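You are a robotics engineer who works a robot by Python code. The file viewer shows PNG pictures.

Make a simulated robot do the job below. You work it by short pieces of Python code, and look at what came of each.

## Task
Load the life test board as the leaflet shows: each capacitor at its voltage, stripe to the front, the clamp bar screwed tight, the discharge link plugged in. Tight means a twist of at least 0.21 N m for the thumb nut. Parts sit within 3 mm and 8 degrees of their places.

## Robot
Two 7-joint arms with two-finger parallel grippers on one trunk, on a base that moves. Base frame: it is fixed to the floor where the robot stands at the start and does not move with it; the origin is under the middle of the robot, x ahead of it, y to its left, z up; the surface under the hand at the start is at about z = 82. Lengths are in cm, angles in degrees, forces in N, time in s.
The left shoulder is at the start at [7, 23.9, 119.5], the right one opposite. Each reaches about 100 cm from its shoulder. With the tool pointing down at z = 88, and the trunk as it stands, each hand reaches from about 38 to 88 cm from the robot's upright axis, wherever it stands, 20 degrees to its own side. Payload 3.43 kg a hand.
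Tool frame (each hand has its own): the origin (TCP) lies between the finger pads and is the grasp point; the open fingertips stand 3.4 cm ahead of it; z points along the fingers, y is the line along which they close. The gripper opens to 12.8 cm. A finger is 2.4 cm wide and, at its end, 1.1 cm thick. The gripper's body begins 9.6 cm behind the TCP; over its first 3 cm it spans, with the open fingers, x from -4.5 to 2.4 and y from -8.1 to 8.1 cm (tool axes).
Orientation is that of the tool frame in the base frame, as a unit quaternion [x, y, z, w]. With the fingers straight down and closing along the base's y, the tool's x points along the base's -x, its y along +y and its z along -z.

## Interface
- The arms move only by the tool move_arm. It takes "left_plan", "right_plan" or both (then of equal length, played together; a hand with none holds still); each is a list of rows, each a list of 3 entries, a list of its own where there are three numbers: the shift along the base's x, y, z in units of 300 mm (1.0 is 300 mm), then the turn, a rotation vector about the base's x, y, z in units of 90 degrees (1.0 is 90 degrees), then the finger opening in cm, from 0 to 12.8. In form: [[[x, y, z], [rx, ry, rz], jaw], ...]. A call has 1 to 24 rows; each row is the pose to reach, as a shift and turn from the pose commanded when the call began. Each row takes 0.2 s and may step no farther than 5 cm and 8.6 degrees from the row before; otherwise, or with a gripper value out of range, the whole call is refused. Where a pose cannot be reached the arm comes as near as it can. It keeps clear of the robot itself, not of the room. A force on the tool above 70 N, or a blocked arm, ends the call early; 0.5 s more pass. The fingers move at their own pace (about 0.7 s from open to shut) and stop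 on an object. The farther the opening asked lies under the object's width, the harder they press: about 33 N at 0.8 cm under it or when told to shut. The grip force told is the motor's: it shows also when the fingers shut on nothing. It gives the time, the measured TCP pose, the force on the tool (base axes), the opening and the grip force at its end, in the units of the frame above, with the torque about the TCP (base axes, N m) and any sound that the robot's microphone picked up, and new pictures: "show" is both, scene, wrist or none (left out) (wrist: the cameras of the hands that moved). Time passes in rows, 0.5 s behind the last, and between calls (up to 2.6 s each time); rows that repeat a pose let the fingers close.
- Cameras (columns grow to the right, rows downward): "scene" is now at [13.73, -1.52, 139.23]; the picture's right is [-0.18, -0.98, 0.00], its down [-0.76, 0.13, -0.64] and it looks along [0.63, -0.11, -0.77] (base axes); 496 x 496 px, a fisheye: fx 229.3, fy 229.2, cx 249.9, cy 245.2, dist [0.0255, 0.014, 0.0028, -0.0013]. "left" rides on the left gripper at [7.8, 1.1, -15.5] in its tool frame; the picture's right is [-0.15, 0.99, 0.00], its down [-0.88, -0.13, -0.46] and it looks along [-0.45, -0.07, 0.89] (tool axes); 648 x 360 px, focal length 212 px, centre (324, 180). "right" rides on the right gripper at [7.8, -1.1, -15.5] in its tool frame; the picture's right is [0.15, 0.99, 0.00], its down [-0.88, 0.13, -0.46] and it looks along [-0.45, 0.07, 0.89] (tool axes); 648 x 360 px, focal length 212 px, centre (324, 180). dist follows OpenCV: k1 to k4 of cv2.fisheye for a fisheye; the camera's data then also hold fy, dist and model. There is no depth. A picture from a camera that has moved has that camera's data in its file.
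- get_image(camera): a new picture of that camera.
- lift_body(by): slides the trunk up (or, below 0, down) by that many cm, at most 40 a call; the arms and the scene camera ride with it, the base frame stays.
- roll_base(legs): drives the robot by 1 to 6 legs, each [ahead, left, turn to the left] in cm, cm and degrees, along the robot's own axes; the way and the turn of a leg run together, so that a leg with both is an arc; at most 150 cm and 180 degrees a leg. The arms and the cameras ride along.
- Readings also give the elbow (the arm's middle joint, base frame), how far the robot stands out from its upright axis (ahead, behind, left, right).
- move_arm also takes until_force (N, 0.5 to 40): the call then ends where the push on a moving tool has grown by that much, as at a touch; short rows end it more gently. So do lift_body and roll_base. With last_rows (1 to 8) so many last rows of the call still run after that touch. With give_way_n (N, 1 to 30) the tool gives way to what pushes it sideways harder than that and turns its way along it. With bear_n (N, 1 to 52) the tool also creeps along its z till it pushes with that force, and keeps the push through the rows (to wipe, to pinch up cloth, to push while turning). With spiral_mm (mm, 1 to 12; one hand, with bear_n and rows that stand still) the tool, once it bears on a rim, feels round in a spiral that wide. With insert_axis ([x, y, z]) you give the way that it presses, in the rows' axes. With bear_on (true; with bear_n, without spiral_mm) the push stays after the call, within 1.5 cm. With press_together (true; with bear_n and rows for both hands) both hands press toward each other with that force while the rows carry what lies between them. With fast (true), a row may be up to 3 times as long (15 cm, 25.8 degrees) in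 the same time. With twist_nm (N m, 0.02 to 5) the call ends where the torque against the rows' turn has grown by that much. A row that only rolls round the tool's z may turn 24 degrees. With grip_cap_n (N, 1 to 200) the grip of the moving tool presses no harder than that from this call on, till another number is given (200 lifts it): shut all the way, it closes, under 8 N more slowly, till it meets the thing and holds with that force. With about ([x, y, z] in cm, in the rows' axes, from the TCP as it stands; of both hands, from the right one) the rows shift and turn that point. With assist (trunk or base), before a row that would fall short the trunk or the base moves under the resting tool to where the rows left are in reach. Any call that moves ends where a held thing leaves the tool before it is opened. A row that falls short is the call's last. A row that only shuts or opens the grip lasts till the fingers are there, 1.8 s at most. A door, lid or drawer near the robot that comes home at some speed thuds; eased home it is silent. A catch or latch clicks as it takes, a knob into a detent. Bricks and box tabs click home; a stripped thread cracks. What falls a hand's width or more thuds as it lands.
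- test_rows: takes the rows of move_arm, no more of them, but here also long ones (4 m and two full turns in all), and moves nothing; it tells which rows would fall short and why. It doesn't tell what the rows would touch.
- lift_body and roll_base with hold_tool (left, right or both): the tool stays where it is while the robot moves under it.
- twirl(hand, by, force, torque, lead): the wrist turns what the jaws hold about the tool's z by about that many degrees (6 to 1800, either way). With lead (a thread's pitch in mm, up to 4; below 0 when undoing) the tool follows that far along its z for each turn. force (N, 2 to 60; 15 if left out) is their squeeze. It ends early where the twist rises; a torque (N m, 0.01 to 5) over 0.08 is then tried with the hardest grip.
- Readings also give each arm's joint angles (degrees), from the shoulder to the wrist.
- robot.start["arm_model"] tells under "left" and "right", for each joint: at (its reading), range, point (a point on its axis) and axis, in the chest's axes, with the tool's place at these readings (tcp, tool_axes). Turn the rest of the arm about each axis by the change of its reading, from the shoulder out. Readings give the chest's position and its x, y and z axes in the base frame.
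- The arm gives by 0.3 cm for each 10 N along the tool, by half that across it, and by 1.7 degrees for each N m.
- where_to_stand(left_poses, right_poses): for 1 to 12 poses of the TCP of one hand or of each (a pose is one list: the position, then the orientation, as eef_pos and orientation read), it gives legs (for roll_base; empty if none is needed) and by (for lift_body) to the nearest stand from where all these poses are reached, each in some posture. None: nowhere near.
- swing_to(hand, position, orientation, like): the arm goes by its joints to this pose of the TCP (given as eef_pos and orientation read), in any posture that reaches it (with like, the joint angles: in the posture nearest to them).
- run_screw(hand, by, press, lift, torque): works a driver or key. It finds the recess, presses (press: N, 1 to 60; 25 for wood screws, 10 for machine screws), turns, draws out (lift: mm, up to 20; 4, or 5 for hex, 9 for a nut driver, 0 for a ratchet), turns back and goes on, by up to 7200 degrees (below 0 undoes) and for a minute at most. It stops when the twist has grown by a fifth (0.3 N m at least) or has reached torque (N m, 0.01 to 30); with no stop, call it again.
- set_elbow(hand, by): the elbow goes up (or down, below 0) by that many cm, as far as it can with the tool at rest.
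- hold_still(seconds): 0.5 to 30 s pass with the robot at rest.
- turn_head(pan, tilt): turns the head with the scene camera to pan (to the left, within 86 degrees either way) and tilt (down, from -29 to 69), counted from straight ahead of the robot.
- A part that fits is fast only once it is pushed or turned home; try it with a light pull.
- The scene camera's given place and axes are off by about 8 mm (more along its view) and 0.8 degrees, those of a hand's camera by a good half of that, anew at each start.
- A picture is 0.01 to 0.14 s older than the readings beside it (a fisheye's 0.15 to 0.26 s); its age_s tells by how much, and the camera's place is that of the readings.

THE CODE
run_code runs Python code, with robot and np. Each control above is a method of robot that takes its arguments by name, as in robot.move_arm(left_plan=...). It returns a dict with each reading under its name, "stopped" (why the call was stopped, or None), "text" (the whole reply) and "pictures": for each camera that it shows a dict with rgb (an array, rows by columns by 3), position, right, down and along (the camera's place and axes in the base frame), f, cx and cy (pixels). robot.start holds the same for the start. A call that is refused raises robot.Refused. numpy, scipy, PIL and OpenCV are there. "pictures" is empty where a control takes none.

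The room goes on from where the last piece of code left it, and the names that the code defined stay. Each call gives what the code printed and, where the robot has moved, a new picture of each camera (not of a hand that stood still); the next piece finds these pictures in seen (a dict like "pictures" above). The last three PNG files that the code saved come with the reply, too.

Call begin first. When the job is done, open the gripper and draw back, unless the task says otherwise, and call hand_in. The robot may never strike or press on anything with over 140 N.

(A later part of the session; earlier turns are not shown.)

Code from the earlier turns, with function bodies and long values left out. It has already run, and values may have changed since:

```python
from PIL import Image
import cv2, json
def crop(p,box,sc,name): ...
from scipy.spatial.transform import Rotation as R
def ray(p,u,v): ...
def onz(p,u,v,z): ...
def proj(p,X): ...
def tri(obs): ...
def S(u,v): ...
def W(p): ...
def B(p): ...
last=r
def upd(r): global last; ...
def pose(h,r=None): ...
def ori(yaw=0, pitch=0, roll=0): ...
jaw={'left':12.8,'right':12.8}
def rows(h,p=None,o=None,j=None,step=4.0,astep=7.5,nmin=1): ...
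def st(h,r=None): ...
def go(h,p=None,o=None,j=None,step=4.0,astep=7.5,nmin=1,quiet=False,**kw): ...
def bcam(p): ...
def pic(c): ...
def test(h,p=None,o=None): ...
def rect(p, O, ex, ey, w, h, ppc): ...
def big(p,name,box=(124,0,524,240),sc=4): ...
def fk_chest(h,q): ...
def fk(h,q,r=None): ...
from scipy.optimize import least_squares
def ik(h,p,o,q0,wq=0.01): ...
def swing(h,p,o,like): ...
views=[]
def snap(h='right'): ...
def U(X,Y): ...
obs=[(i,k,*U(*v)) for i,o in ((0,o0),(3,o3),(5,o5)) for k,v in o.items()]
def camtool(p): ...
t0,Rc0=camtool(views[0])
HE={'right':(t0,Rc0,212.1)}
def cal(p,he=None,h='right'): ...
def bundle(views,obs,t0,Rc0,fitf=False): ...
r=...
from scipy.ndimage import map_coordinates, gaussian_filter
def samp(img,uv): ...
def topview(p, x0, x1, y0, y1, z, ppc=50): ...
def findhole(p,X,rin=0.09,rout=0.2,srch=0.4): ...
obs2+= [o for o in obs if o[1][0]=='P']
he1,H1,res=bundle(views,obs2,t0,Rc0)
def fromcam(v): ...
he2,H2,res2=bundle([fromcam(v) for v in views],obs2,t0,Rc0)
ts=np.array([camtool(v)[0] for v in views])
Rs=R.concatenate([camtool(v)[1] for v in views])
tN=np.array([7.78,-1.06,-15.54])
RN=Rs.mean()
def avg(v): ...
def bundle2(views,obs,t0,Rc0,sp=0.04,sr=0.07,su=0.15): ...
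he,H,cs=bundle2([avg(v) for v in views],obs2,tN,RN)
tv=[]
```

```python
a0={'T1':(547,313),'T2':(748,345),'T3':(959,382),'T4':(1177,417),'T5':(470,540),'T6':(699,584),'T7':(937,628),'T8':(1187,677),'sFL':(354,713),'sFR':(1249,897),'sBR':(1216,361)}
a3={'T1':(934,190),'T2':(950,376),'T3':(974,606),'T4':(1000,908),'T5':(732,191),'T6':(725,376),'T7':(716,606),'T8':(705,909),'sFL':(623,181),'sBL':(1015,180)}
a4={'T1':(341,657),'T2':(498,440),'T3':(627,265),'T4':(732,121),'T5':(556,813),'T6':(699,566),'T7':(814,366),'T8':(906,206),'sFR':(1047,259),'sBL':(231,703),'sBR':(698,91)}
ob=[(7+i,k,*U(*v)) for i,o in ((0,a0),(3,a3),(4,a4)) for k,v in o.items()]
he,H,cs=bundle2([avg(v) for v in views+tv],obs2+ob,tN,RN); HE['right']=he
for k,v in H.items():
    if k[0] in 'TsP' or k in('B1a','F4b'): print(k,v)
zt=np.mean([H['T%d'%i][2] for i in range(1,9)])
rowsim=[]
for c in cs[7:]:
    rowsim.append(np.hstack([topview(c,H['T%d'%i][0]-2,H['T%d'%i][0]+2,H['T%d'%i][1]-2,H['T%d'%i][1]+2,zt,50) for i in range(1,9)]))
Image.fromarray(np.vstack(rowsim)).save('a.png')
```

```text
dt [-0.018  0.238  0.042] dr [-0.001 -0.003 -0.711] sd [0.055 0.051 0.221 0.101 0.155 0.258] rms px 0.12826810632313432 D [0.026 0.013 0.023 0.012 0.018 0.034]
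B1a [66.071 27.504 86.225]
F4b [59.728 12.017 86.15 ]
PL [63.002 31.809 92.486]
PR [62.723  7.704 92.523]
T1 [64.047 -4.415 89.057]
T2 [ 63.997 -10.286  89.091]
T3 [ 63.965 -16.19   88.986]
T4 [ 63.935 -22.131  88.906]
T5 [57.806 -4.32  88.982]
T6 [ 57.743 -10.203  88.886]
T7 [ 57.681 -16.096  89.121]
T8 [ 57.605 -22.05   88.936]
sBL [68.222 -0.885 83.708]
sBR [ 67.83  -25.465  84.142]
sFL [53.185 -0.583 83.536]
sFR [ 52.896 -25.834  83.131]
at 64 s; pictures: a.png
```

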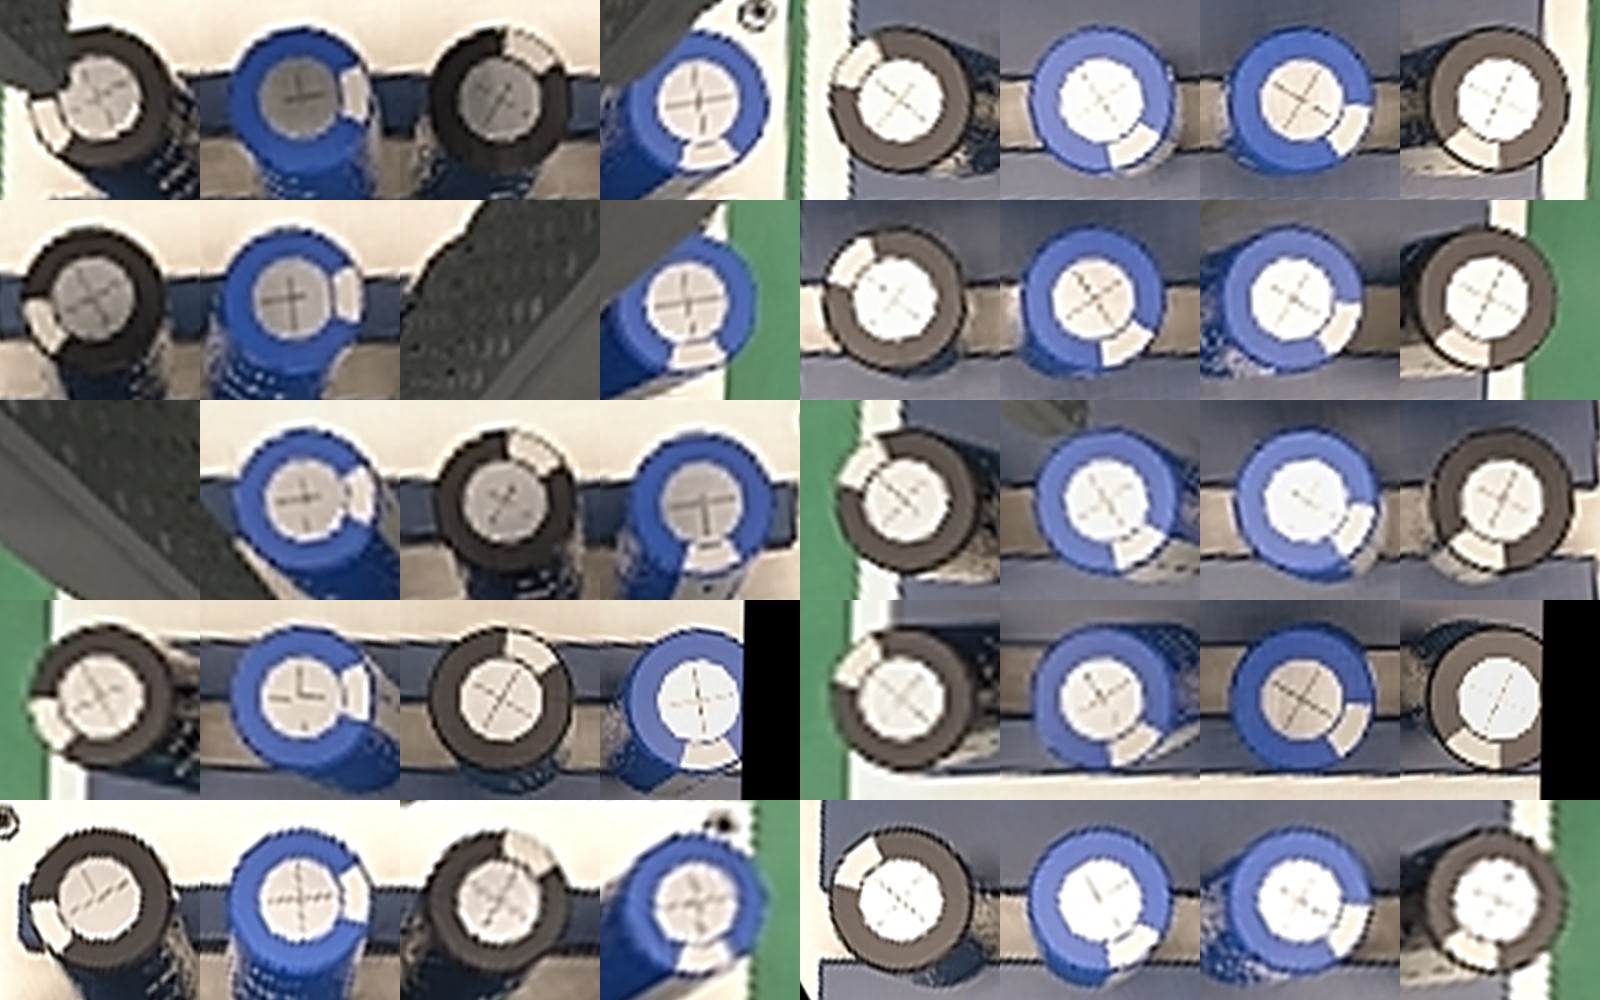

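```python
v2=[]
for pos,o in [([60,5,100],ori(0,-5)),([55,15,99],ori(0,-5)),([62,20,99],ori(0,-25)),([64,28,99],ori(0,-10,0)),([62,19,112],ori(0,-15)),([62,19,99],ori(0,-10,-20)),([62,19,99],ori(0,-10,20)),([60,19,99],ori(60,10)),([62,19,98],ori(120,0)),([62,19,98],ori(170,0)),([62,17,99],ori(90,-20)),([62,15,98],ori(0,0))]:
    go('right',pos,o,quiet=True); v2.append(snap()); print(pose('right')[0],last['right_joint angles'])
allv=views+tv+v2
def holeobs(i,c,Hh,zb):
    out=[];ob=[]
    for k,X in Hh.items():
        if k[0] not in 'BFL': continue
        X=np.array([X[0],X[1],zb]); uv=proj(c,X)[0]
        if not(5<uv[0]<643 and 5<uv[1]<230): continue
        Y,sc_=findhole(c,X,*((0.17,0.3) if k[0]=='L' else (0.09,0.2)))
        if sc_>0.6: ob.append((i,k,*proj(c,Y)[0])); out.append((Y-X)[:2])
    out=np.array(out)
    if len(out)<3: return [],out
    ok=np.linalg.norm(out-np.median(out,0),axis=1)<0.15
    return [o for o,k in zip(ob,ok) if k],out[ok]
obs3=[]
for j,v in enumerate(v2):
    o,out=holeobs(12+j,cal(avg(v)),H,86.18); obs3+=o; print(j,len(o),np.median(out,0) if len(o) else '')
```

```text
[ 60.05    5.323 100.17 ] [89.4, 26.5, -84.0, 96.2, 94.5, -97.2, 70.1]
[54.958 14.874 98.79 ] [88.0, 16.6, -84.1, 99.2, 94.0, -96.1, 82.9]
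[61.84  20.143 99.09 ] [87.8, 0.7, -86.2, 56.9, 107.1, -105.3, 59.0]
[64.222 27.867 99.01 ] [89.9, -7.0, -87.4, 55.1, 97.2, -96.5, 62.9]
[ 61.818  19.025 112.08 ] [101.5, 4.8, -87.3, 66.5, 112.4, -104.1, 65.4]
[62.122 19.008 99.13 ] [95.4, -4.1, -100.3, 63.5, 101.0, -105.1, 68.2]
[61.938 18.783 98.96 ] [86.7, 17.2, -85.5, 83.2, 103.9, -79.3, 63.1]
[60.072 19.125 98.84 ] [90.1, 15.7, -88.8, 96.9, 86.6, -81.5, 21.3]
[61.936 18.957 98.13 ] [90.6, 9.7, -90.1, 85.3, 90.2, -89.7, -44.5]
[62.035 19.079 97.98 ] [89.7, 9.4, -89.0, 84.7, 89.5, -91.1, -94.8]
[62.056 16.894 98.98 ] [95.5, 1.3, -99.0, 77.6, 91.7, -101.8, -15.1]
[61.836 15.072 97.87 ] [91.1, 14.6, -92.8, 89.2, 90.9, -87.6, 74.5]
0 12 [0.205 0.035]
1 12 [ 0.005 -0.015]
2 12 [0.2  0.05]
3 14 [ 0.125 -0.025]
4 10 [0.15  0.045]
5 16 [0.165 0.175]
6 15 [ 0.055 -0.175]
7 17 [ 0.015 -0.095]
8 14 [-0.005 -0.09 ]
9 18 [-0.005  0.075]
10 13 [0.025 0.095]
11 14 [0.02  0.075]
at 95 s; pictures: scene, right
```

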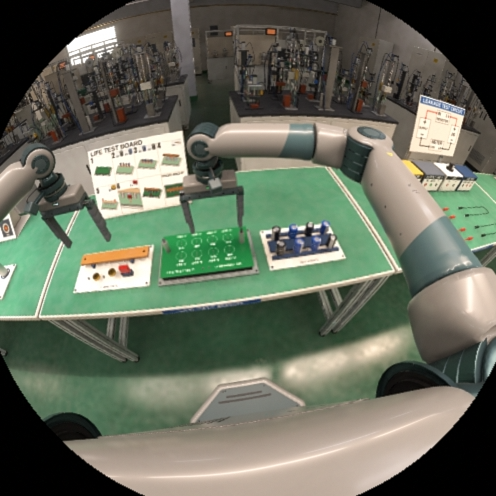

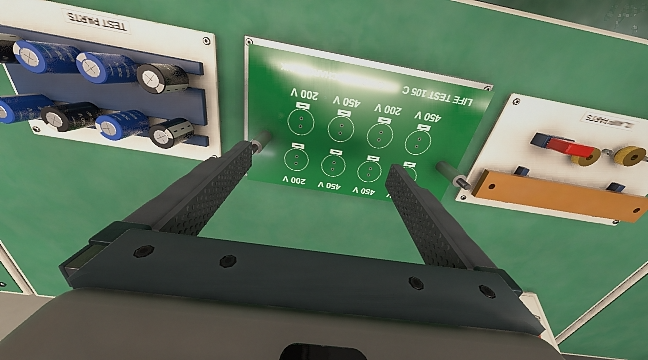

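```python
import time; T0=time.time()
av=[avg(v) for v in allv]
he,H,cs=bundle2(av,obs2+ob+obs3,tN,RN,sp=0.05,sr=0.08); HE['right']=he
for k,v in H.items(): print(k,v)
print(time.time()-T0, last['chest position'], last['trunk travel left (down, up)'])
for c,a in zip(cs,av):
    c0=cal(a); print((c['position']-c0['position']).round(2),(c['to']*c0['to'].inv()).as_rotvec(degrees=True).round(2))
```

```text
dt [-0.046  0.264  0.475] dr [ 0.069 -0.041 -0.784] sd [0.039 0.037 0.084 0.067 0.078 0.131] rms px 0.12008850232689393 D [0.035 0.032 0.039 0.02  0.02  0.033]
B1a [66.102 27.523 85.723]
B1b [65.089 27.535 85.712]
B2a [66.053 22.335 85.699]
B2b [65.05  22.347 85.71 ]
B3a [66.014 17.142 85.672]
B3b [65.004 17.156 85.712]
B4a [65.945 11.948 85.724]
B4b [64.944 11.967 85.726]
F1a [60.918 27.578 85.727]
F1b [59.908 27.588 85.728]
F2a [60.86  22.387 85.734]
F2b [59.86  22.399 85.704]
F3a [60.812 17.196 85.718]
F3b [59.803 17.203 85.704]
F4a [60.756 12.002 85.719]
F4b [59.748 12.014 85.73 ]
L1 [54.448 20.803 85.713]
L2 [54.43  18.906 85.717]
PL [63.007 31.791 92.068]
PR [62.762  7.698 92.077]
T1 [64.034 -4.416 88.62 ]
T2 [ 63.99  -10.284  88.653]
T3 [ 63.963 -16.184  88.551]
T4 [ 63.944 -22.132  88.452]
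T5 [57.799 -4.321 88.532]
T6 [ 57.739 -10.207  88.455]
T7 [ 57.681 -16.096  88.695]
T8 [ 57.609 -22.05   88.507]
sBL [68.22  -0.868 83.228]
sBR [ 67.889 -25.524  83.573]
sFL [53.165 -0.569 83.031]
sFR [ 52.891 -25.883  82.625]
18.20837640762329 [6.83, 13.67, 122.59] [-70.6, 23.4]
[ 0.01 -0.01 -0.01] [ 0.    0.03 -0.01]
[-0.   -0.01  0.06] [ 0.02 -0.01 -0.01]
[ 0.03 -0.02  0.02] [-0.02 -0.02  0.07]
[0.02 0.04 0.  ] [-0.02  0.    0.  ]
[ 0.02  0.02 -0.  ] [-0.   -0.02 -0.03]
[ 0.03 -0.    0.01] [-0.01 -0.04 -0.  ]
[-0.03  0.   -0.02] [0.02 0.02 0.01]
[ 0.07 -0.02 -0.04] [ 0.01 -0.02  0.07]
[0. 0. 0.] [0. 0. 0.]
[0. 0. 0.] [0. 0. 0.]
[-0.05 -0.01  0.04] [ 0.01 -0.01 -0.04]
[-0.    0.02 -0.  ] [-0.02  0.03 -0.01]
[-0.1   0.02 -0.04] [-0.05  0.04  0.01]
[ 0.01 -0.    0.08] [ 0.03 -0.02 -0.06]
[ 0.   -0.04  0.07] [-0.01 -0.01  0.07]
[-0.03  0.02 -0.07] [ 0.01  0.01 -0.02]
[-0.   -0.01  0.01] [-0.01  0.   -0.03]
[-0.05 -0.03 -0.07] [0.01 0.02 0.01]
[ 0.03  0.02 -0.02] [ 0.01 -0.01 -0.04]
[-0.03  0.02  0.01] [-0.01  0.03  0.03]
[0.02 0.05 0.01] [ 0.06 -0.01 -0.01]
[ 0.   -0.07 -0.05] [-0.01 -0.03 -0.  ]
[-0.    0.04  0.03] [0.02 0.01 0.04]
[-0.   -0.07 -0.  ] [-0.01 -0.    0.  ]
at 95 s; pictures: none, as the robot has not moved
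```

```python
# board model
gn=[k for k in H if k[0] in 'BF']
def gpos(k): return np.array([(2.6 if k[0]=='B' else -2.6)+(0.5 if k[2]=='a' else -0.5),7.8-5.2*(int(k[1])-1)])
G=np.array([gpos(k) for k in gn]); Hm=np.array([H[k][:2] for k in gn]); bc=Hm.mean(0)
byaw=np.degrees(np.arctan2(np.sum(G[:,0]*(Hm-bc)[:,1]-G[:,1]*(Hm-bc)[:,0]),np.sum(G*(Hm-bc))))
ZB=85.72; Rb=R.from_euler('z',byaw,degrees=True)
def bp(x,y,z=0): return np.r_[bc,ZB]+Rb.apply([x,y,z])
HB={k:bp(*gpos(k)) for k in gn}
for k in ('L1','L2','PL','PR'): print(k,Rb.inv().apply(H[k]-bp(0,0)))
print(bc,byaw)
def captop(c,X0,Ro=R.identity(),verbose=False):
    # c: camera, X0: rough centre of the top; Ro: frame of the top's plane. Gives centre and stripe angle (deg in that frame)
    img=c['rgb'].astype(float); g=img[...,0]*0.7+img[...,1]*0.3
    X=np.array(X0,float); th=np.radians(np.arange(0,360,1.0)); rr=np.arange(0.4,1.6,0.01)
    def polar(X):
        P=np.stack([np.outer(np.cos(th),rr),np.outer(np.sin(th),rr),np.zeros((360,len(rr)))],-1).reshape(-1,3)
        return samp(g,proj(c,X+Ro.apply(P))).reshape(360,-1)
    for it in range(4):
        I=polar(X); ring=I[:,(rr>1.05)&(rr<1.25)].mean(1)
        sm=np.convolve(np.r_[ring[-20:],ring,ring[:20]],np.ones(41)/41,'valid'); a=sm.argmax()
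        d=-np.gradient(gaussian_filter(I,(2,3)),axis=1); m=(rr>0.55)&(rr<1.15)
        re=rr[m][d[:,m].argmax(1)]; ok=np.abs((np.arange(360)-a+180)%360-180)>35
        s_=least_squares(lambda x:(x[0]*np.cos(th)+x[1]*np.sin(th)+x[2]-re)[ok],[0,0,0.85],loss='cauchy',f_scale=0.03)
        X=X+Ro.apply([s_.x[0],s_.x[1],0])
    I=polar(X); ring=np.roll(I[:,(rr>1.05)&(rr<1.25)].mean(1),180-a)
    hi=np.median(ring[170:191]); e=[]
    for sg in (-1,1):
        lo=np.median(ring[180+sg*np.arange(35,50)]); thv=(hi+lo)/2; k=180
        while ring[k]>thv and 100<k<260: k+=sg
        e.append(k-sg*(thv-ring[k])/(ring[k-sg]-ring[k]+1e-9))
    ang=(a+np.mean(e)-180+180)%360-180
    return X,ang,e[1]-e[0],s_.x[2],np.median(np.abs(s_.fun))
ZT=88.55; CAP={}
for i in range(1,9):
    k='T%d'%i; out=[]
    for j in range(5):
        if (j,i) in ((0,1),(1,3),(1,4),(2,1),(3,4),(3,8),(0,4)): continue
        X,a,wd,ri,q=captop(cs[7+j],[*H[k][:2],ZT]); out.append([*X[:2],a,wd,ri,q])
    out=np.array(out); out[:,2]=out[0,2]+(out[:,2]-out[0,2]+180)%360-180
    CAP[k]=np.median(out,0)[:3]; print(k,np.median(out,0),out[:,2].round(1),out[:,:2].std(0))
```

```text
L1 [-8.491  0.948 -0.007]
L2 [-8.49  -0.948 -0.003]
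PL [-0.042 12.021  6.348]
PR [ -0.047 -12.073   6.357]
[62.929 19.77 ] -0.5695269307034639
T1 [ 64.062  -4.401 118.039  52.991   0.82    0.014] [118.  117.7 118.5] [0.036 0.066]
T2 [ 63.991 -10.295 -84.658  52.383   0.816   0.011] [-85.  -85.2 -84.1 -84.7 -84.5] [0.048 0.085]
T3 [ 63.945 -16.2   -30.334  51.818   0.819   0.012] [-30.8 -29.2 -30.3 -30.4] [0.046 0.046]
T4 [  63.827  -22.102 -170.241   52.339    0.818    0.012] [-170.3 -170.2] [0.026 0.059]
T5 [57.787 -4.343 49.481 51.784  0.818  0.014] [49.2 48.9 49.5 49.8 50.2] [0.04  0.076]
T6 [  57.728  -10.236 -145.359   51.066    0.81     0.011] [-145.8 -145.4 -145.6 -145.3 -145.3] [0.038 0.082]
T7 [  57.67   -16.129 -120.266   51.292    0.809    0.011] [-120.3 -120.4 -120.4 -120.2 -120.1] [0.037 0.093]
T8 [ 57.588 -22.003 154.528  53.134   0.814   0.011] [154.2 155.2 154.4 154.6] [0.036 0.109]
at 95 s; pictures: none, as the robot has not moved
```

```python
HB['L1']=bp(-8.49,0.95);HB['L2']=bp(-8.49,-0.95)
def csnap(h='right'): return cal(avg(snap(h)))
go('right',[*bp(0,0)[:2],95],ori(byaw),j=0,nmin=5)
go('right',[*bp(0,0)[:2],90.5],ori(byaw),step=2)
go('right',[*bp(0,0)[:2],88.6],ori(byaw),step=0.15,until_force=3)
c=csnap(); st('right'); print(c['tp'])
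go('right',[*bp(0,0)[:2],96],ori(byaw),step=2)
def mark(c,pts,name,box=(224,60,424,240),sc=7,cols=None):
    im=cv2.resize(c['rgb'][box[1]:box[3],box[0]:box[2]],None,fx=sc,fy=sc,interpolation=cv2.INTER_CUBIC).copy()
    if len(pts):
        for u,v in proj(c,np.array(pts)): cv2.circle(im,(int(round((u-box[0])*sc-.5)),int(round((v-box[1])*sc-.5))),2,(255,0,0),-1)
    im=im[::-1,::-1]
    if name: Image.fromarray(im).save(name)
    return im
tips=[c['tp']+c['to'].apply([x,y,3.4]) for x in (1.2,) for y in (-1.1,0,1.1)]+[c['tp']+c['to'].apply([1.2,0,z]) for z in (-2,-1,0,1,2)]
_=mark(c,tips+list(HB.values()),'a.png')
```

```text
right t 96.3 p [62.992 19.73  95.07 ] z [-0.006 -0.001 -1.   ] yaw -0.5 F [0.2 0.5 0.9] M [0.03 0.05 0.02] w 0.02 g 25.5 stop None J [88.4, 7.9, -93.3, 81.1, 89.1, -86.3, 73.9]
   >> right joints allow a turn about the tool's z of: [100.0, -240.0]
right t 97.5 p [62.946 19.83  90.53 ] z [ 0.003  0.005 -1.   ] yaw -0.7 F [0.6 0.4 0.2] M [-0.   -0.01  0.05] w 0.02 g 25.7 stop None J [85.2, 7.7, -95.8, 80.6, 86.0, -82.4, 74.1]
   >> right joints allow a turn about the tool's z of: [100.0, -240.0]
right t 100.7 p [62.921 19.742 88.93 ] z [-0.001 -0.006 -1.   ] yaw -0.5 F [0.5 0.1 0.7] M [-0.    0.01  0.03] w 0.02 g 26.0 stop stopped in row 13 (right hand): the force on the tool changed by as much as was asked; the commanded pose now lies on the row's line, as far along as the tool got J [84.0, 7.3, -96.3, 79.7, 85.1, -82.1, 73.7]
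   >> right joints allow a turn about the tool's z of: [100.0, -240.0]
   >> stopped in row 13 (right hand): the force on the tool changed by as much as was asked; the commanded pose now lies on the row's line, as far along as the tool got
right t 101.2 p [62.921 19.742 88.94 ] z [-0.001 -0.006 -1.   ] yaw -0.5 F [0.6 0.3 0.6] M [-0.04 -0.02 -0.02] w 0.02 g 26.0 stop None J [84.0, 7.3, -96.4, 79.7, 85.1, -82.1, 73.7]
[62.91  19.727 88.957]
right t 102.5 p [62.951 19.821 96.02 ] z [ 0.004  0.003 -1.   ] yaw -0.5 F [-0.6 -0.3  0.1] M [-0.02 -0.02  0.  ] w 0.02 g 25.8 stop None J [88.6, 8.2, -92.3, 81.8, 88.8, -87.0, 74.3]
   >> right joints allow a turn about the tool's z of: [100.0, -240.0]
at 103 s; pictures: scene, right, a.png
```

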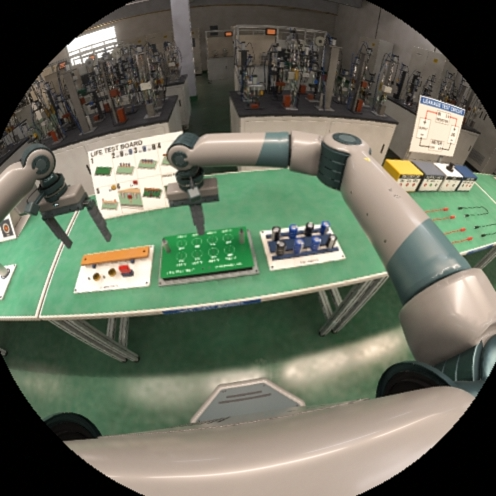

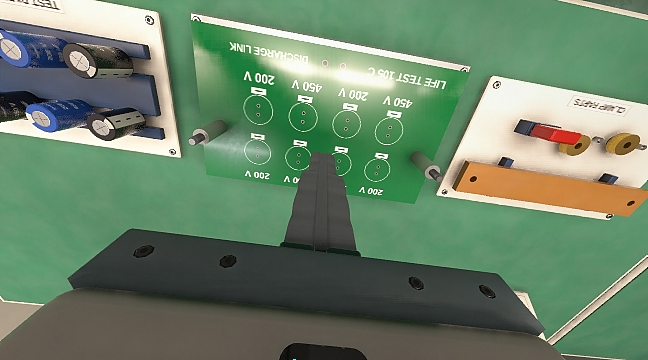

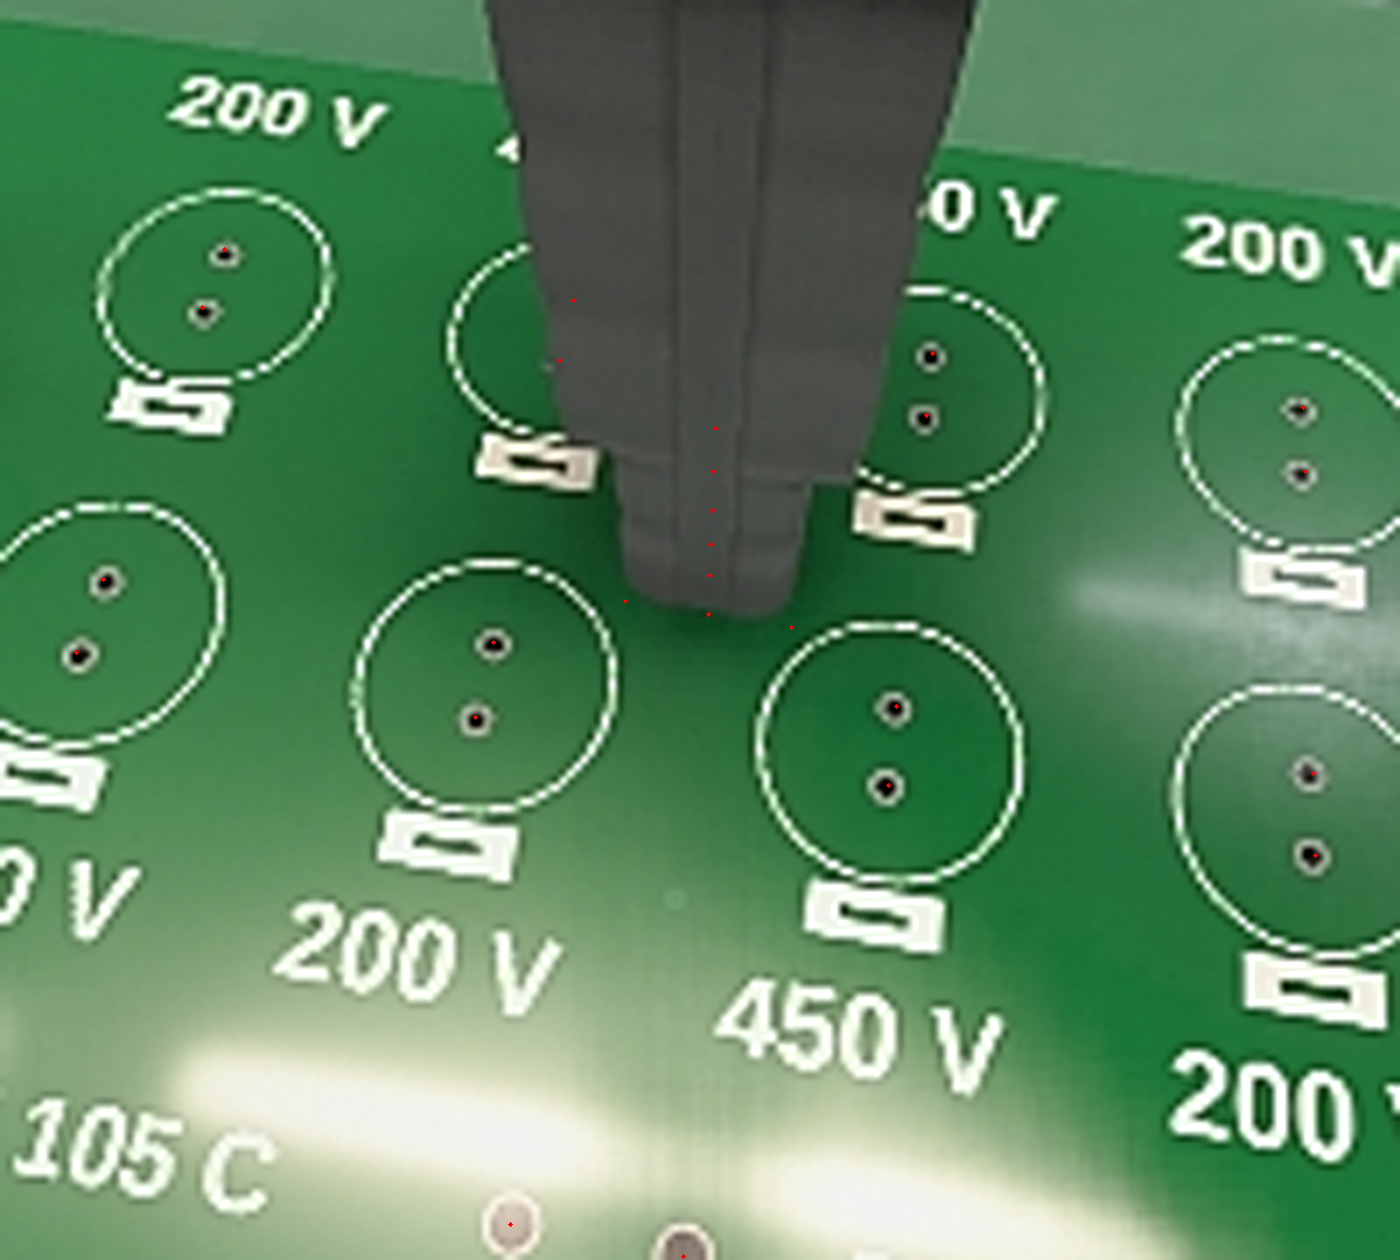

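```python
def rel(h,d=(0,0,0),rv=(0,0,0),j=None,n=1,hold=0,quiet=True,**kw):
    if j is not None: jaw[h]=j
    d=np.array(d,float); rv=np.array(rv,float)
    n=int(max(n,np.ceil(np.linalg.norm(d)/4),np.ceil(np.linalg.norm(rv)/7.5)))
    rw=[[list(W(d*k/n)/30),list(W(rv*k/n)/90),jaw[h]] for k in list(range(1,n+1))+[n]*hold]
    r=upd(robot.move_arm(**{h+'_plan':rw},**kw))
    if not quiet or r['stopped']: st(h)
    return r
def st(h,r=None):
    r=r or last
    p,o=pose(h,r); z=o.apply([0,0,1]); y=o.apply([0,1,0])
    print(h,'t',r['time_s'],'p',p.round(2),'z',z[:2],'yaw %.1f'%np.degrees(np.arctan2(-y[0],y[1])),'F',B(r[h+'_ft_force']).round(1),'M',B(r[h+'_moment']).round(2),'w',r[h+'_width'],'g',r[h+'_gripper_force'],'j7',r[h+'_joint angles'][6])
    for l in r['text'].split('\n'):
        if 'joints allow' in l: continue
        if not any(l.startswith(k) for k in ('time_s','left_','right_','trunk tr','robot x','stands','chest','head pan','at ')): print('   >>',l)
def wrap(a): return (a+180)%360-180
def yawof(o):
    y=o.apply([0,1,0]); return np.degrees(np.arctan2(-y[0],y[1]))
def goyaw(h,p,yaw,cur=None,**kw):
    # turn by way of yaw 60 so that the wrist stays within its range
    y0=yawof(pose(h)[1]); y0=wrap(y0-60)+60; p0=pose(h)[0]
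    if abs(yaw-y0)>150: go(h,(p0+np.array(p))/2,ori((yaw+y0)/2),quiet=True)
    return go(h,p,ori(yaw),**kw)
ZG=89.4
def approach(k,place_yaw=0):
    x,y,a=CAP[k]; turn=wrap(180+byaw-a); gy=wrap(place_yaw+byaw-turn-60)+60
    print(k,'grasp yaw',gy)
    p=pose('right')[0]
    if p[2]<96.5: go('right',[p[0],p[1],97.5],quiet=True)
    goyaw('right',[x,y,97.5],gy,j=4.6,quiet=True)
    go('right',[x,y,93],ori(gy),step=2.5,quiet=True)
    c=csnap(); X,ang,wd,ri,q=captop(c,[x,y,ZT]); d=X-c['tp']; print('hover',X,ang,wd,ri,q,'d',d)
    assert np.hypot(X[0]-x,X[1]-y)<0.35 and q<0.03
    rv=(ori(gy)*c['to'].inv()).as_rotvec(degrees=True)
    rel('right',[d[0],d[1],ZG-c['tp'][2]],rv,n=6,until_force=4)
    c=csnap(); X,ang,wd,ri,q=captop(c,[x,y,ZT]); d=X-c['tp']; print('down',X,ang,wd,ri,q,'d',d,'tool',c['to'].inv().apply(d)); st('right')
    return c,X
c,X=approach('T4')
_=mark(c,[X],'a.png')
```

```text
T4 grasp yaw 9.759497794666203
hover [ 63.828 -22.255  88.55 ] -170.96831824638144 51.790720704778096 0.8125680263050844 0.007568461355706324 d [ 0.105 -0.179 -4.458]
down [ 63.842 -22.249  88.55 ] -170.59192862257623 51.509501771980354 0.8129130685643361 0.007237384976800931 d [-0.004  0.029 -0.838] tool [-0.     0.031  0.838]
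right t 110.6 p [ 63.83 -22.37  89.29] z [ 0.001 -0.002] yaw 9.7 F [-0.5  0.6  0.8] M [-0.   -0.01  0.  ] w 4.65 g 0.0 j7 29.3
at 111 s; pictures: scene, right, a.png
```

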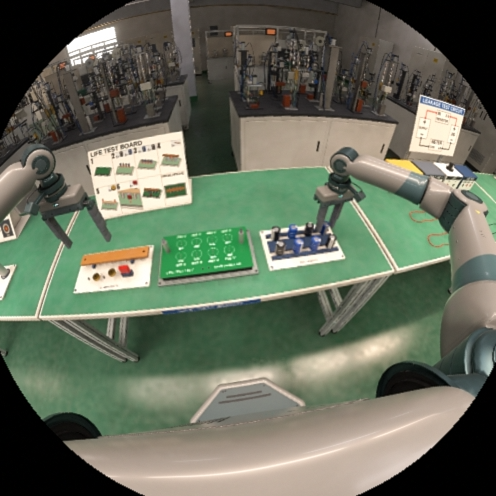

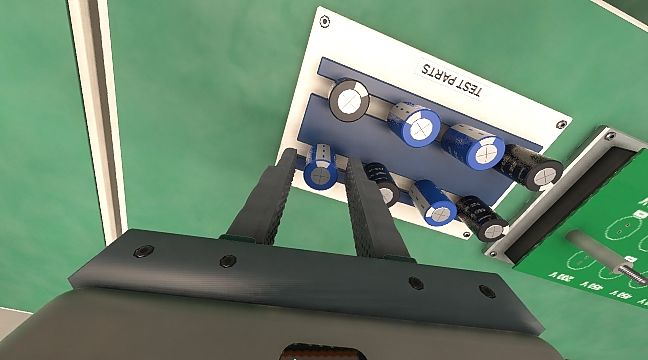

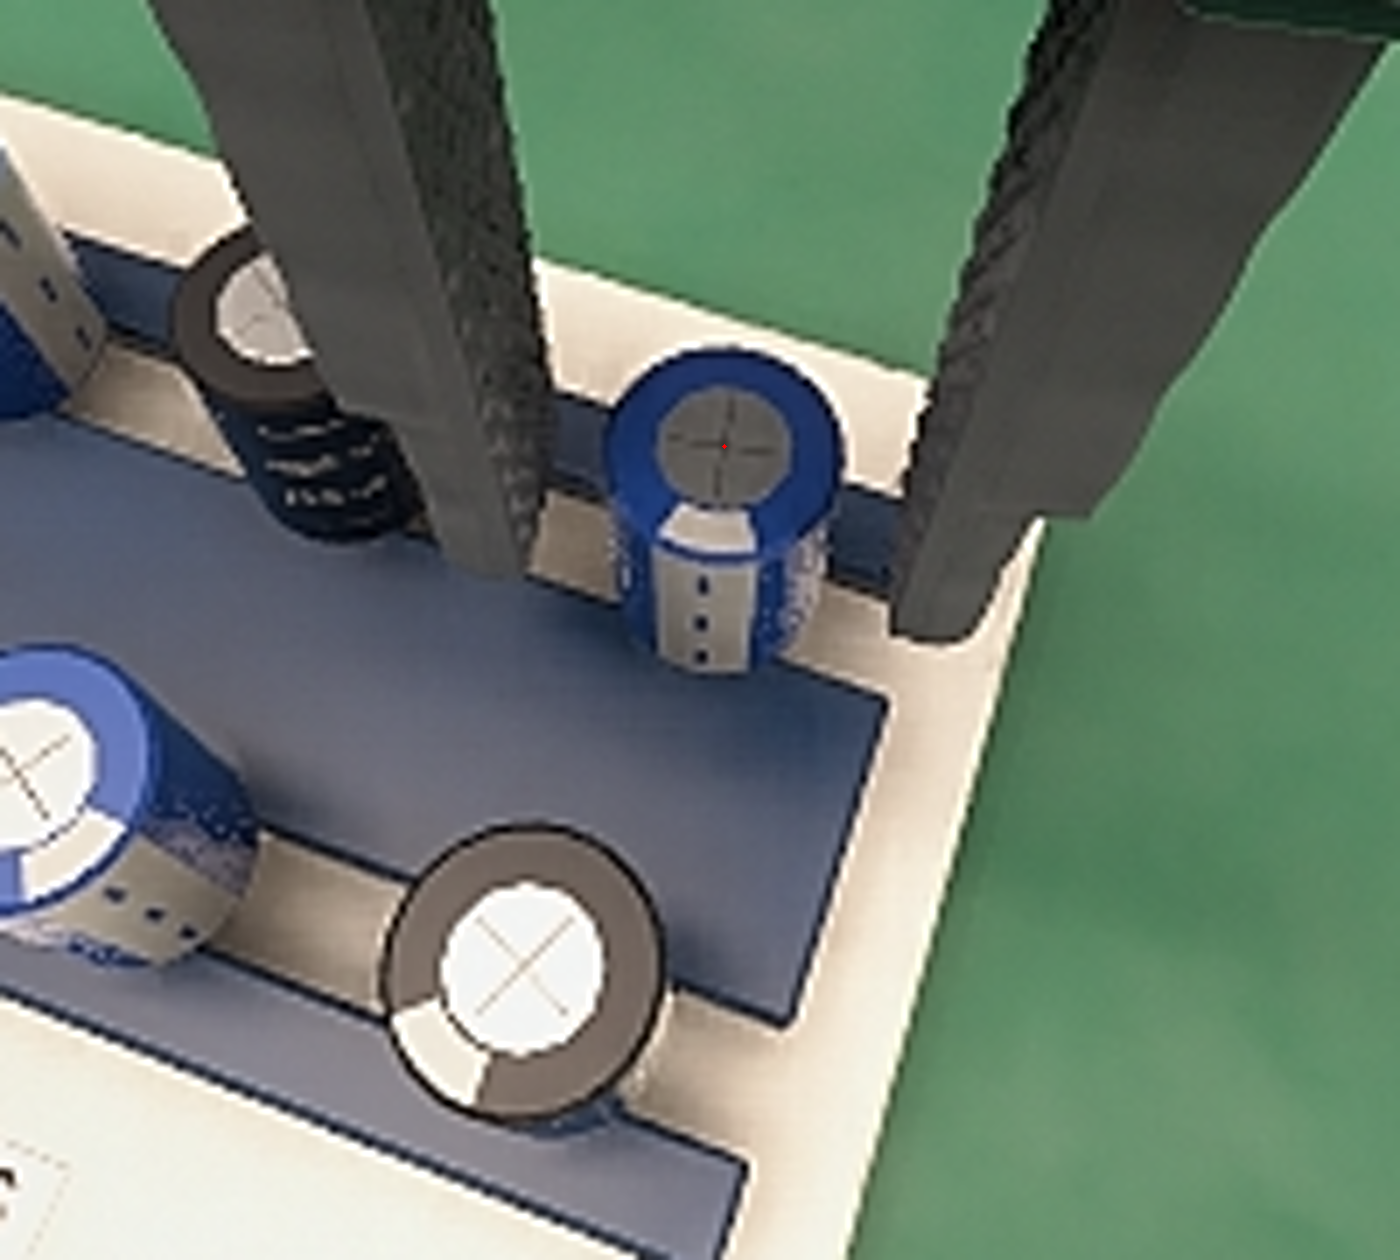

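```python
def tcam(c,h='right'):
    q=dict(c); q['tp']=np.zeros(3); q['to']=R.identity(); return cal(q,h=h)
def inhand(c,zt):
    X,ang,wd,ri,q=captop(tcam(c),[0,0,zt]); print('in hand',X,'stripe %.1f'%ang,'wd %.1f'%wd,'ri %.3f q %.3f'%(ri,q)); return X,ang
def grip():
    rel('right',j=3.5,n=1,hold=1)
    rel('right',j=0,n=1,hold=5,grip_cap_n=6)
    rel('right',j=0,n=1,hold=3,grip_cap_n=200,quiet=False)
zt=c['tp'][2]-ZT
grip()
c1=csnap(); inhand(c1,zt)
rel('right',[0,0,2],n=5,quiet=False)
rel('right',[0,0,8],n=4,quiet=False)
c2=csnap(); Xh,ah=inhand(c2,zt)
def capwire(Xh,L=4.5,r_=1.5):
    th=np.radians(np.arange(0,360,10))
    return [Xh+[r_*np.cos(t),r_*np.sin(t),z] for t in th for z in (0,L)]
_=mark(tcam(c2),capwire(Xh),'a.png',box=(284,130,364,210),sc=14)
```

```text
right t 114.1 p [ 63.84 -22.41  89.3 ] z [-0.     0.008] yaw 9.8 F [-0.2  0.1 -0.6] M [-0.03  0.01  0.  ] w 2.86 g 31.2 j7 28.9
in hand [-0.021  0.042  0.838] stripe 0.7 wd 51.4 ri 0.813 q 0.008
right t 116.1 p [ 63.9  -22.39  91.45] z [-0.     0.008] yaw 9.8 F [-1.1  0.7 -0.3] M [-0.02  0.01  0.  ] w 2.86 g 31.1 j7 29.0
right t 117.5 p [ 63.83 -22.41  99.39] z [-0.     0.008] yaw 9.8 F [0.1 0.7 0.1] M [ 0.02 -0.04 -0.01] w 2.86 g 30.9 j7 29.4
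in hand [-0.021  0.042  0.838] stripe 0.6 wd 51.6 ri 0.812 q 0.008
at 118 s; pictures: scene, right, a.png
```

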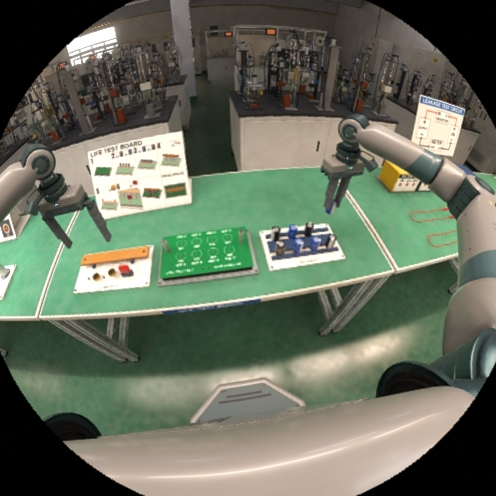

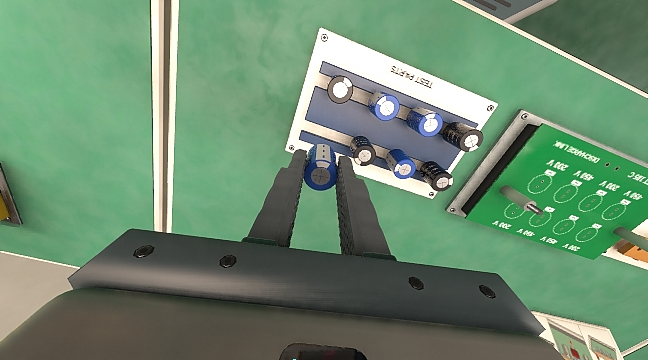

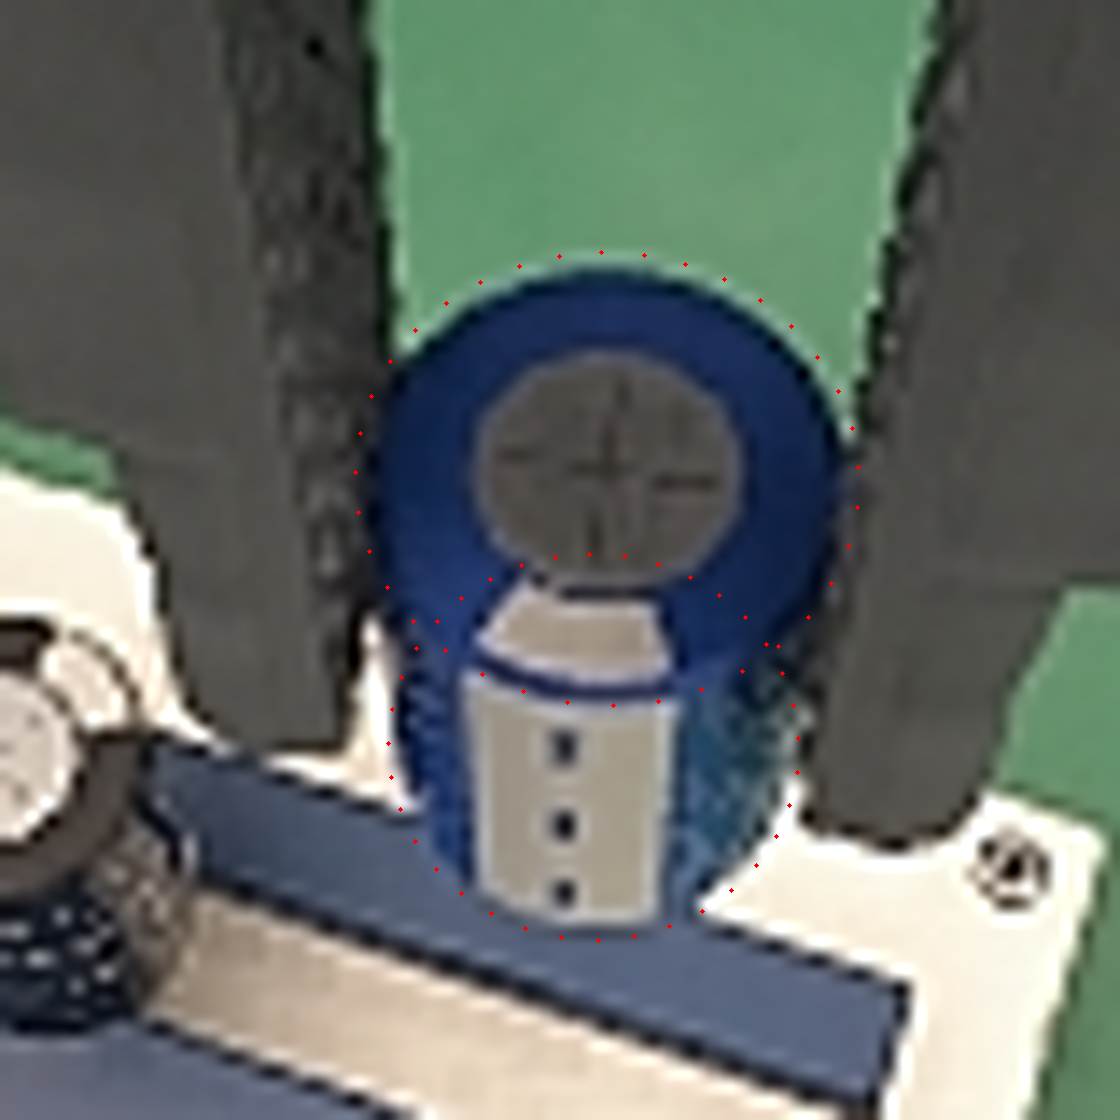

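```python
filled=set()
def pnp(c,skip=(),h='right',verbose=True):
    c0=c
    for it in range(2):
        Hh={k:v for k,v in HB.items() if k[:2] not in filled and k[:2] not in skip}
        o,out=holeobs(0,c,Hh,ZB)
        if len(o)<3: print('pnp: too few holes'); return c0
        X=np.array([HB[k[1]] for k in o]); uv=np.array([k[2:] for k in o])
        def mk(x):
            q=dict(c0); q['tp']=c0['tp']+x[:3]; q['to']=R.from_rotvec(x[3:],degrees=True)*c0['to']; return cal(q,h=h)
        s_=least_squares(lambda x:np.r_[(proj(mk(x),X)-uv).ravel()/0.15,x[:3]/0.06,x[3:]/0.1],np.zeros(6),loss='soft_l1'); c=mk(s_.x)
    if verbose: print('pnp n',len(o),'corr',s_.x.round(2),'rms %.2f'%(np.sqrt(np.mean(s_.fun[:-6]**2))*0.15))
    return c
def site(k): return (HB[k+'a']+HB[k+'b'])/2
LC=4.45
def caperr(k,Xh,ah,c):
    bot=c['tp']+c['to'].apply(Xh+[0,0,LC+0.5]); sd=c['to'].apply([np.cos(np.radians(ah)),np.sin(np.radians(ah)),0])
    dy=wrap(180+byaw-np.degrees(np.arctan2(sd[1],sd[0]))); z=c['to'].apply([0,0,1])
    tilt=np.degrees(np.cross(z,[0,0,-1]))
    return site(k)-bot,dy,tilt
def align(k,Xh,ah,gap,n=3,tol=0.03):
    for it in range(n):
        c=pnp(csnap(),skip=(k,)); d,dy,tilt=caperr(k,Xh,ah,c); d[2]+=gap
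        print('err',d,'yaw %.2f'%dy,'tilt',tilt[:2])
        if np.hypot(*d[:2])<tol and abs(d[2])<0.12 and abs(dy)<0.6 and np.linalg.norm(tilt)<0.5: break
        if it==n-1: break
        rv=tilt+[0,0,dy]
        rel('right',d,rv,n=3,about=list(W(c['to'].apply(Xh+[0,0,LC+0.5]))))
    return c
def carry(k,Xh,ah):
    y=wrap(byaw+ah-60)+60   # stripe at angle ah in the tool frame
    p=site(k); goyaw('right',[p[0],p[1],100],y,quiet=True)
    go('right',[p[0],p[1],ZB+Xh[2]+LC+2.0],ori(y),step=2,until_force=4)
carry('B1',Xh,ah)
c=align('B1',Xh,ah,0.7,n=4)
_=mark(c,list(HB.values()),'a.png')
```

```text
right t 125.0 p [65.66 27.67 93.06] z [ 0.001 -0.004] yaw -0.2 F [ 1.  -0.2  0.1] M [ 0.01 -0.02  0.01] w 2.86 g 30.9 j7 67.6
pnp n 16 corr [-0.16  0.08 -0.02  0.02 -0.01 -0.03] rms 0.06
err [-0.015 -0.095 -0.891] yaw 0.28 tilt [0.206 0.089]
pnp n 16 corr [-0.02  0.05 -0.01  0.01  0.   -0.02] rms 0.07
err [0.001 0.037 0.045] yaw 0.29 tilt [0.245 0.03 ]
pnp n 15 corr [-0.03 -0.07  0.01 -0.05 -0.05  0.  ] rms 0.05
err [-0.077 -0.019  0.031] yaw -0.07 tilt [-0.209 -0.428]
pnp n 15 corr [-0.09  0.02 -0.06 -0.04  0.    0.01] rms 0.06
err [ 0.01   0.059 -0.062] yaw -0.05 tilt [-0.114  0.058]
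at 130 s; pictures: scene, right, a.png
```

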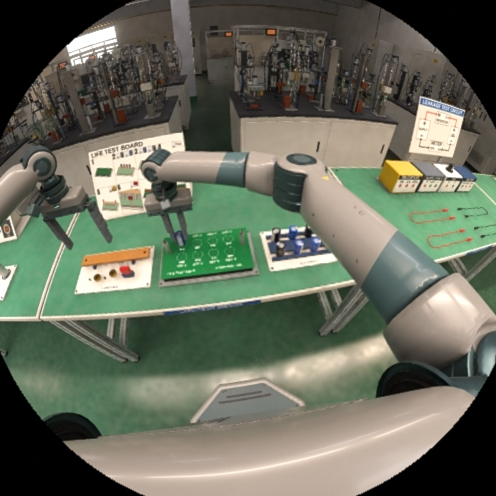

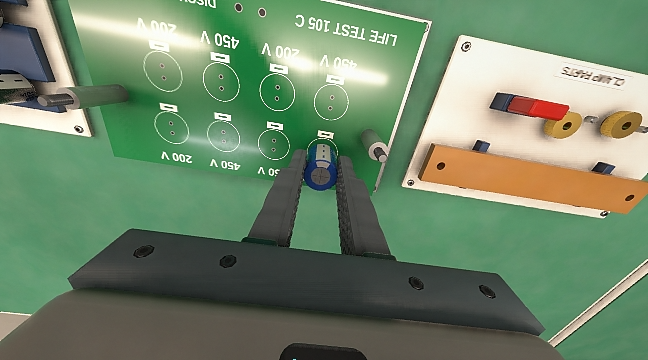

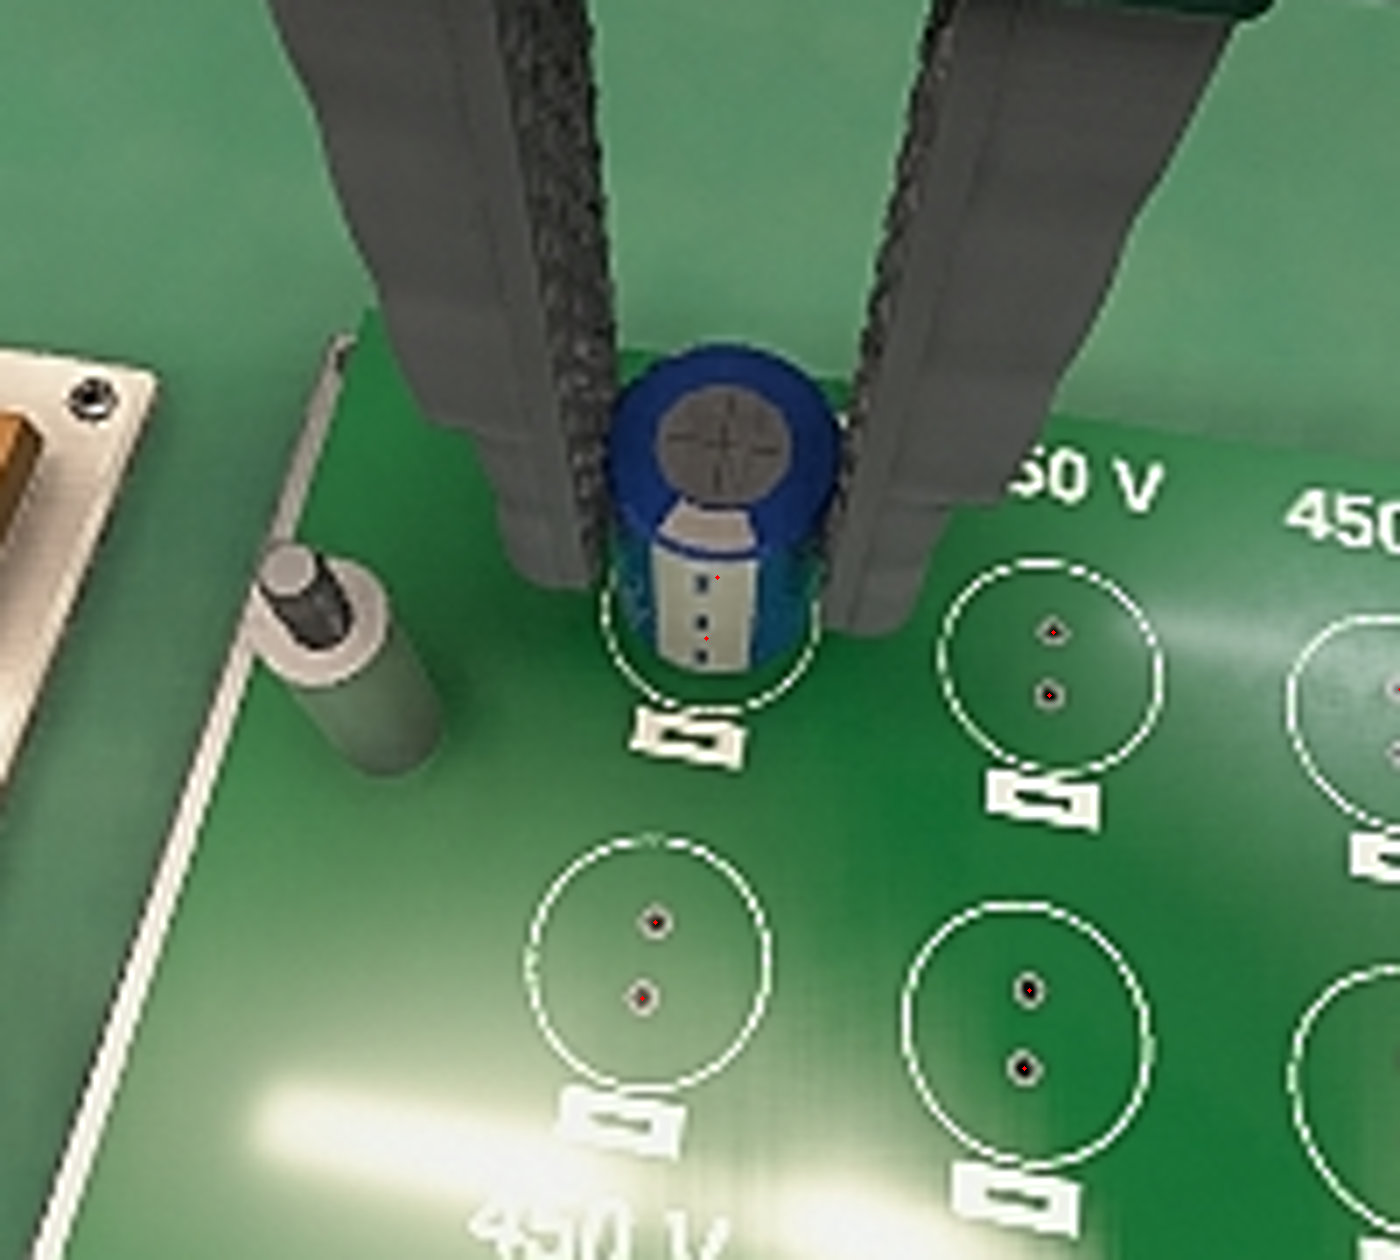

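```python
def status(k,zt=None):
    c=pnp(csnap(),skip=(k,),verbose=False); X,a=inhand(c,Xh[2]); d,dy,tilt=caperr(k,X,a,c)
    print('  gap %.2f'%(-d[2]+0.5),'err',d[:2],'yaw %.1f'%dy,'tilt',tilt[:2].round(2),'F',B(last['right_ft_force']).round(1),'M',B(last['right_moment']).round(2)); return c,-d[2]+0.5,d
rel('right',[0,0.04,-1.3],n=16,until_force=3)
c,g,d=status('B1')
_=mark(c,[],'a.png')
```

```text
right t 131.2 p [65.67 27.48 92.05] z [0.004 0.001] yaw 0.2 F [ 0.3 -0.3  0.6] M [-0.   -0.01 -0.01] w 2.86 g 31.0 j7 67.2
   >> stopped in row 6 (right hand): the force on the tool changed by as much as was asked; the commanded pose now lies on the row's line, as far along as the tool got
in hand [-0.02   0.041  0.838] stripe 0.5 wd 51.9 ri 0.813 q 0.007
  gap 1.10 err [0.014 0.003] yaw -0.2 tilt [-0.   0.1] F [-0.  -1.1  1. ] M [ 0.    0.   -0.05]
at 132 s; pictures: scene, a.png
```

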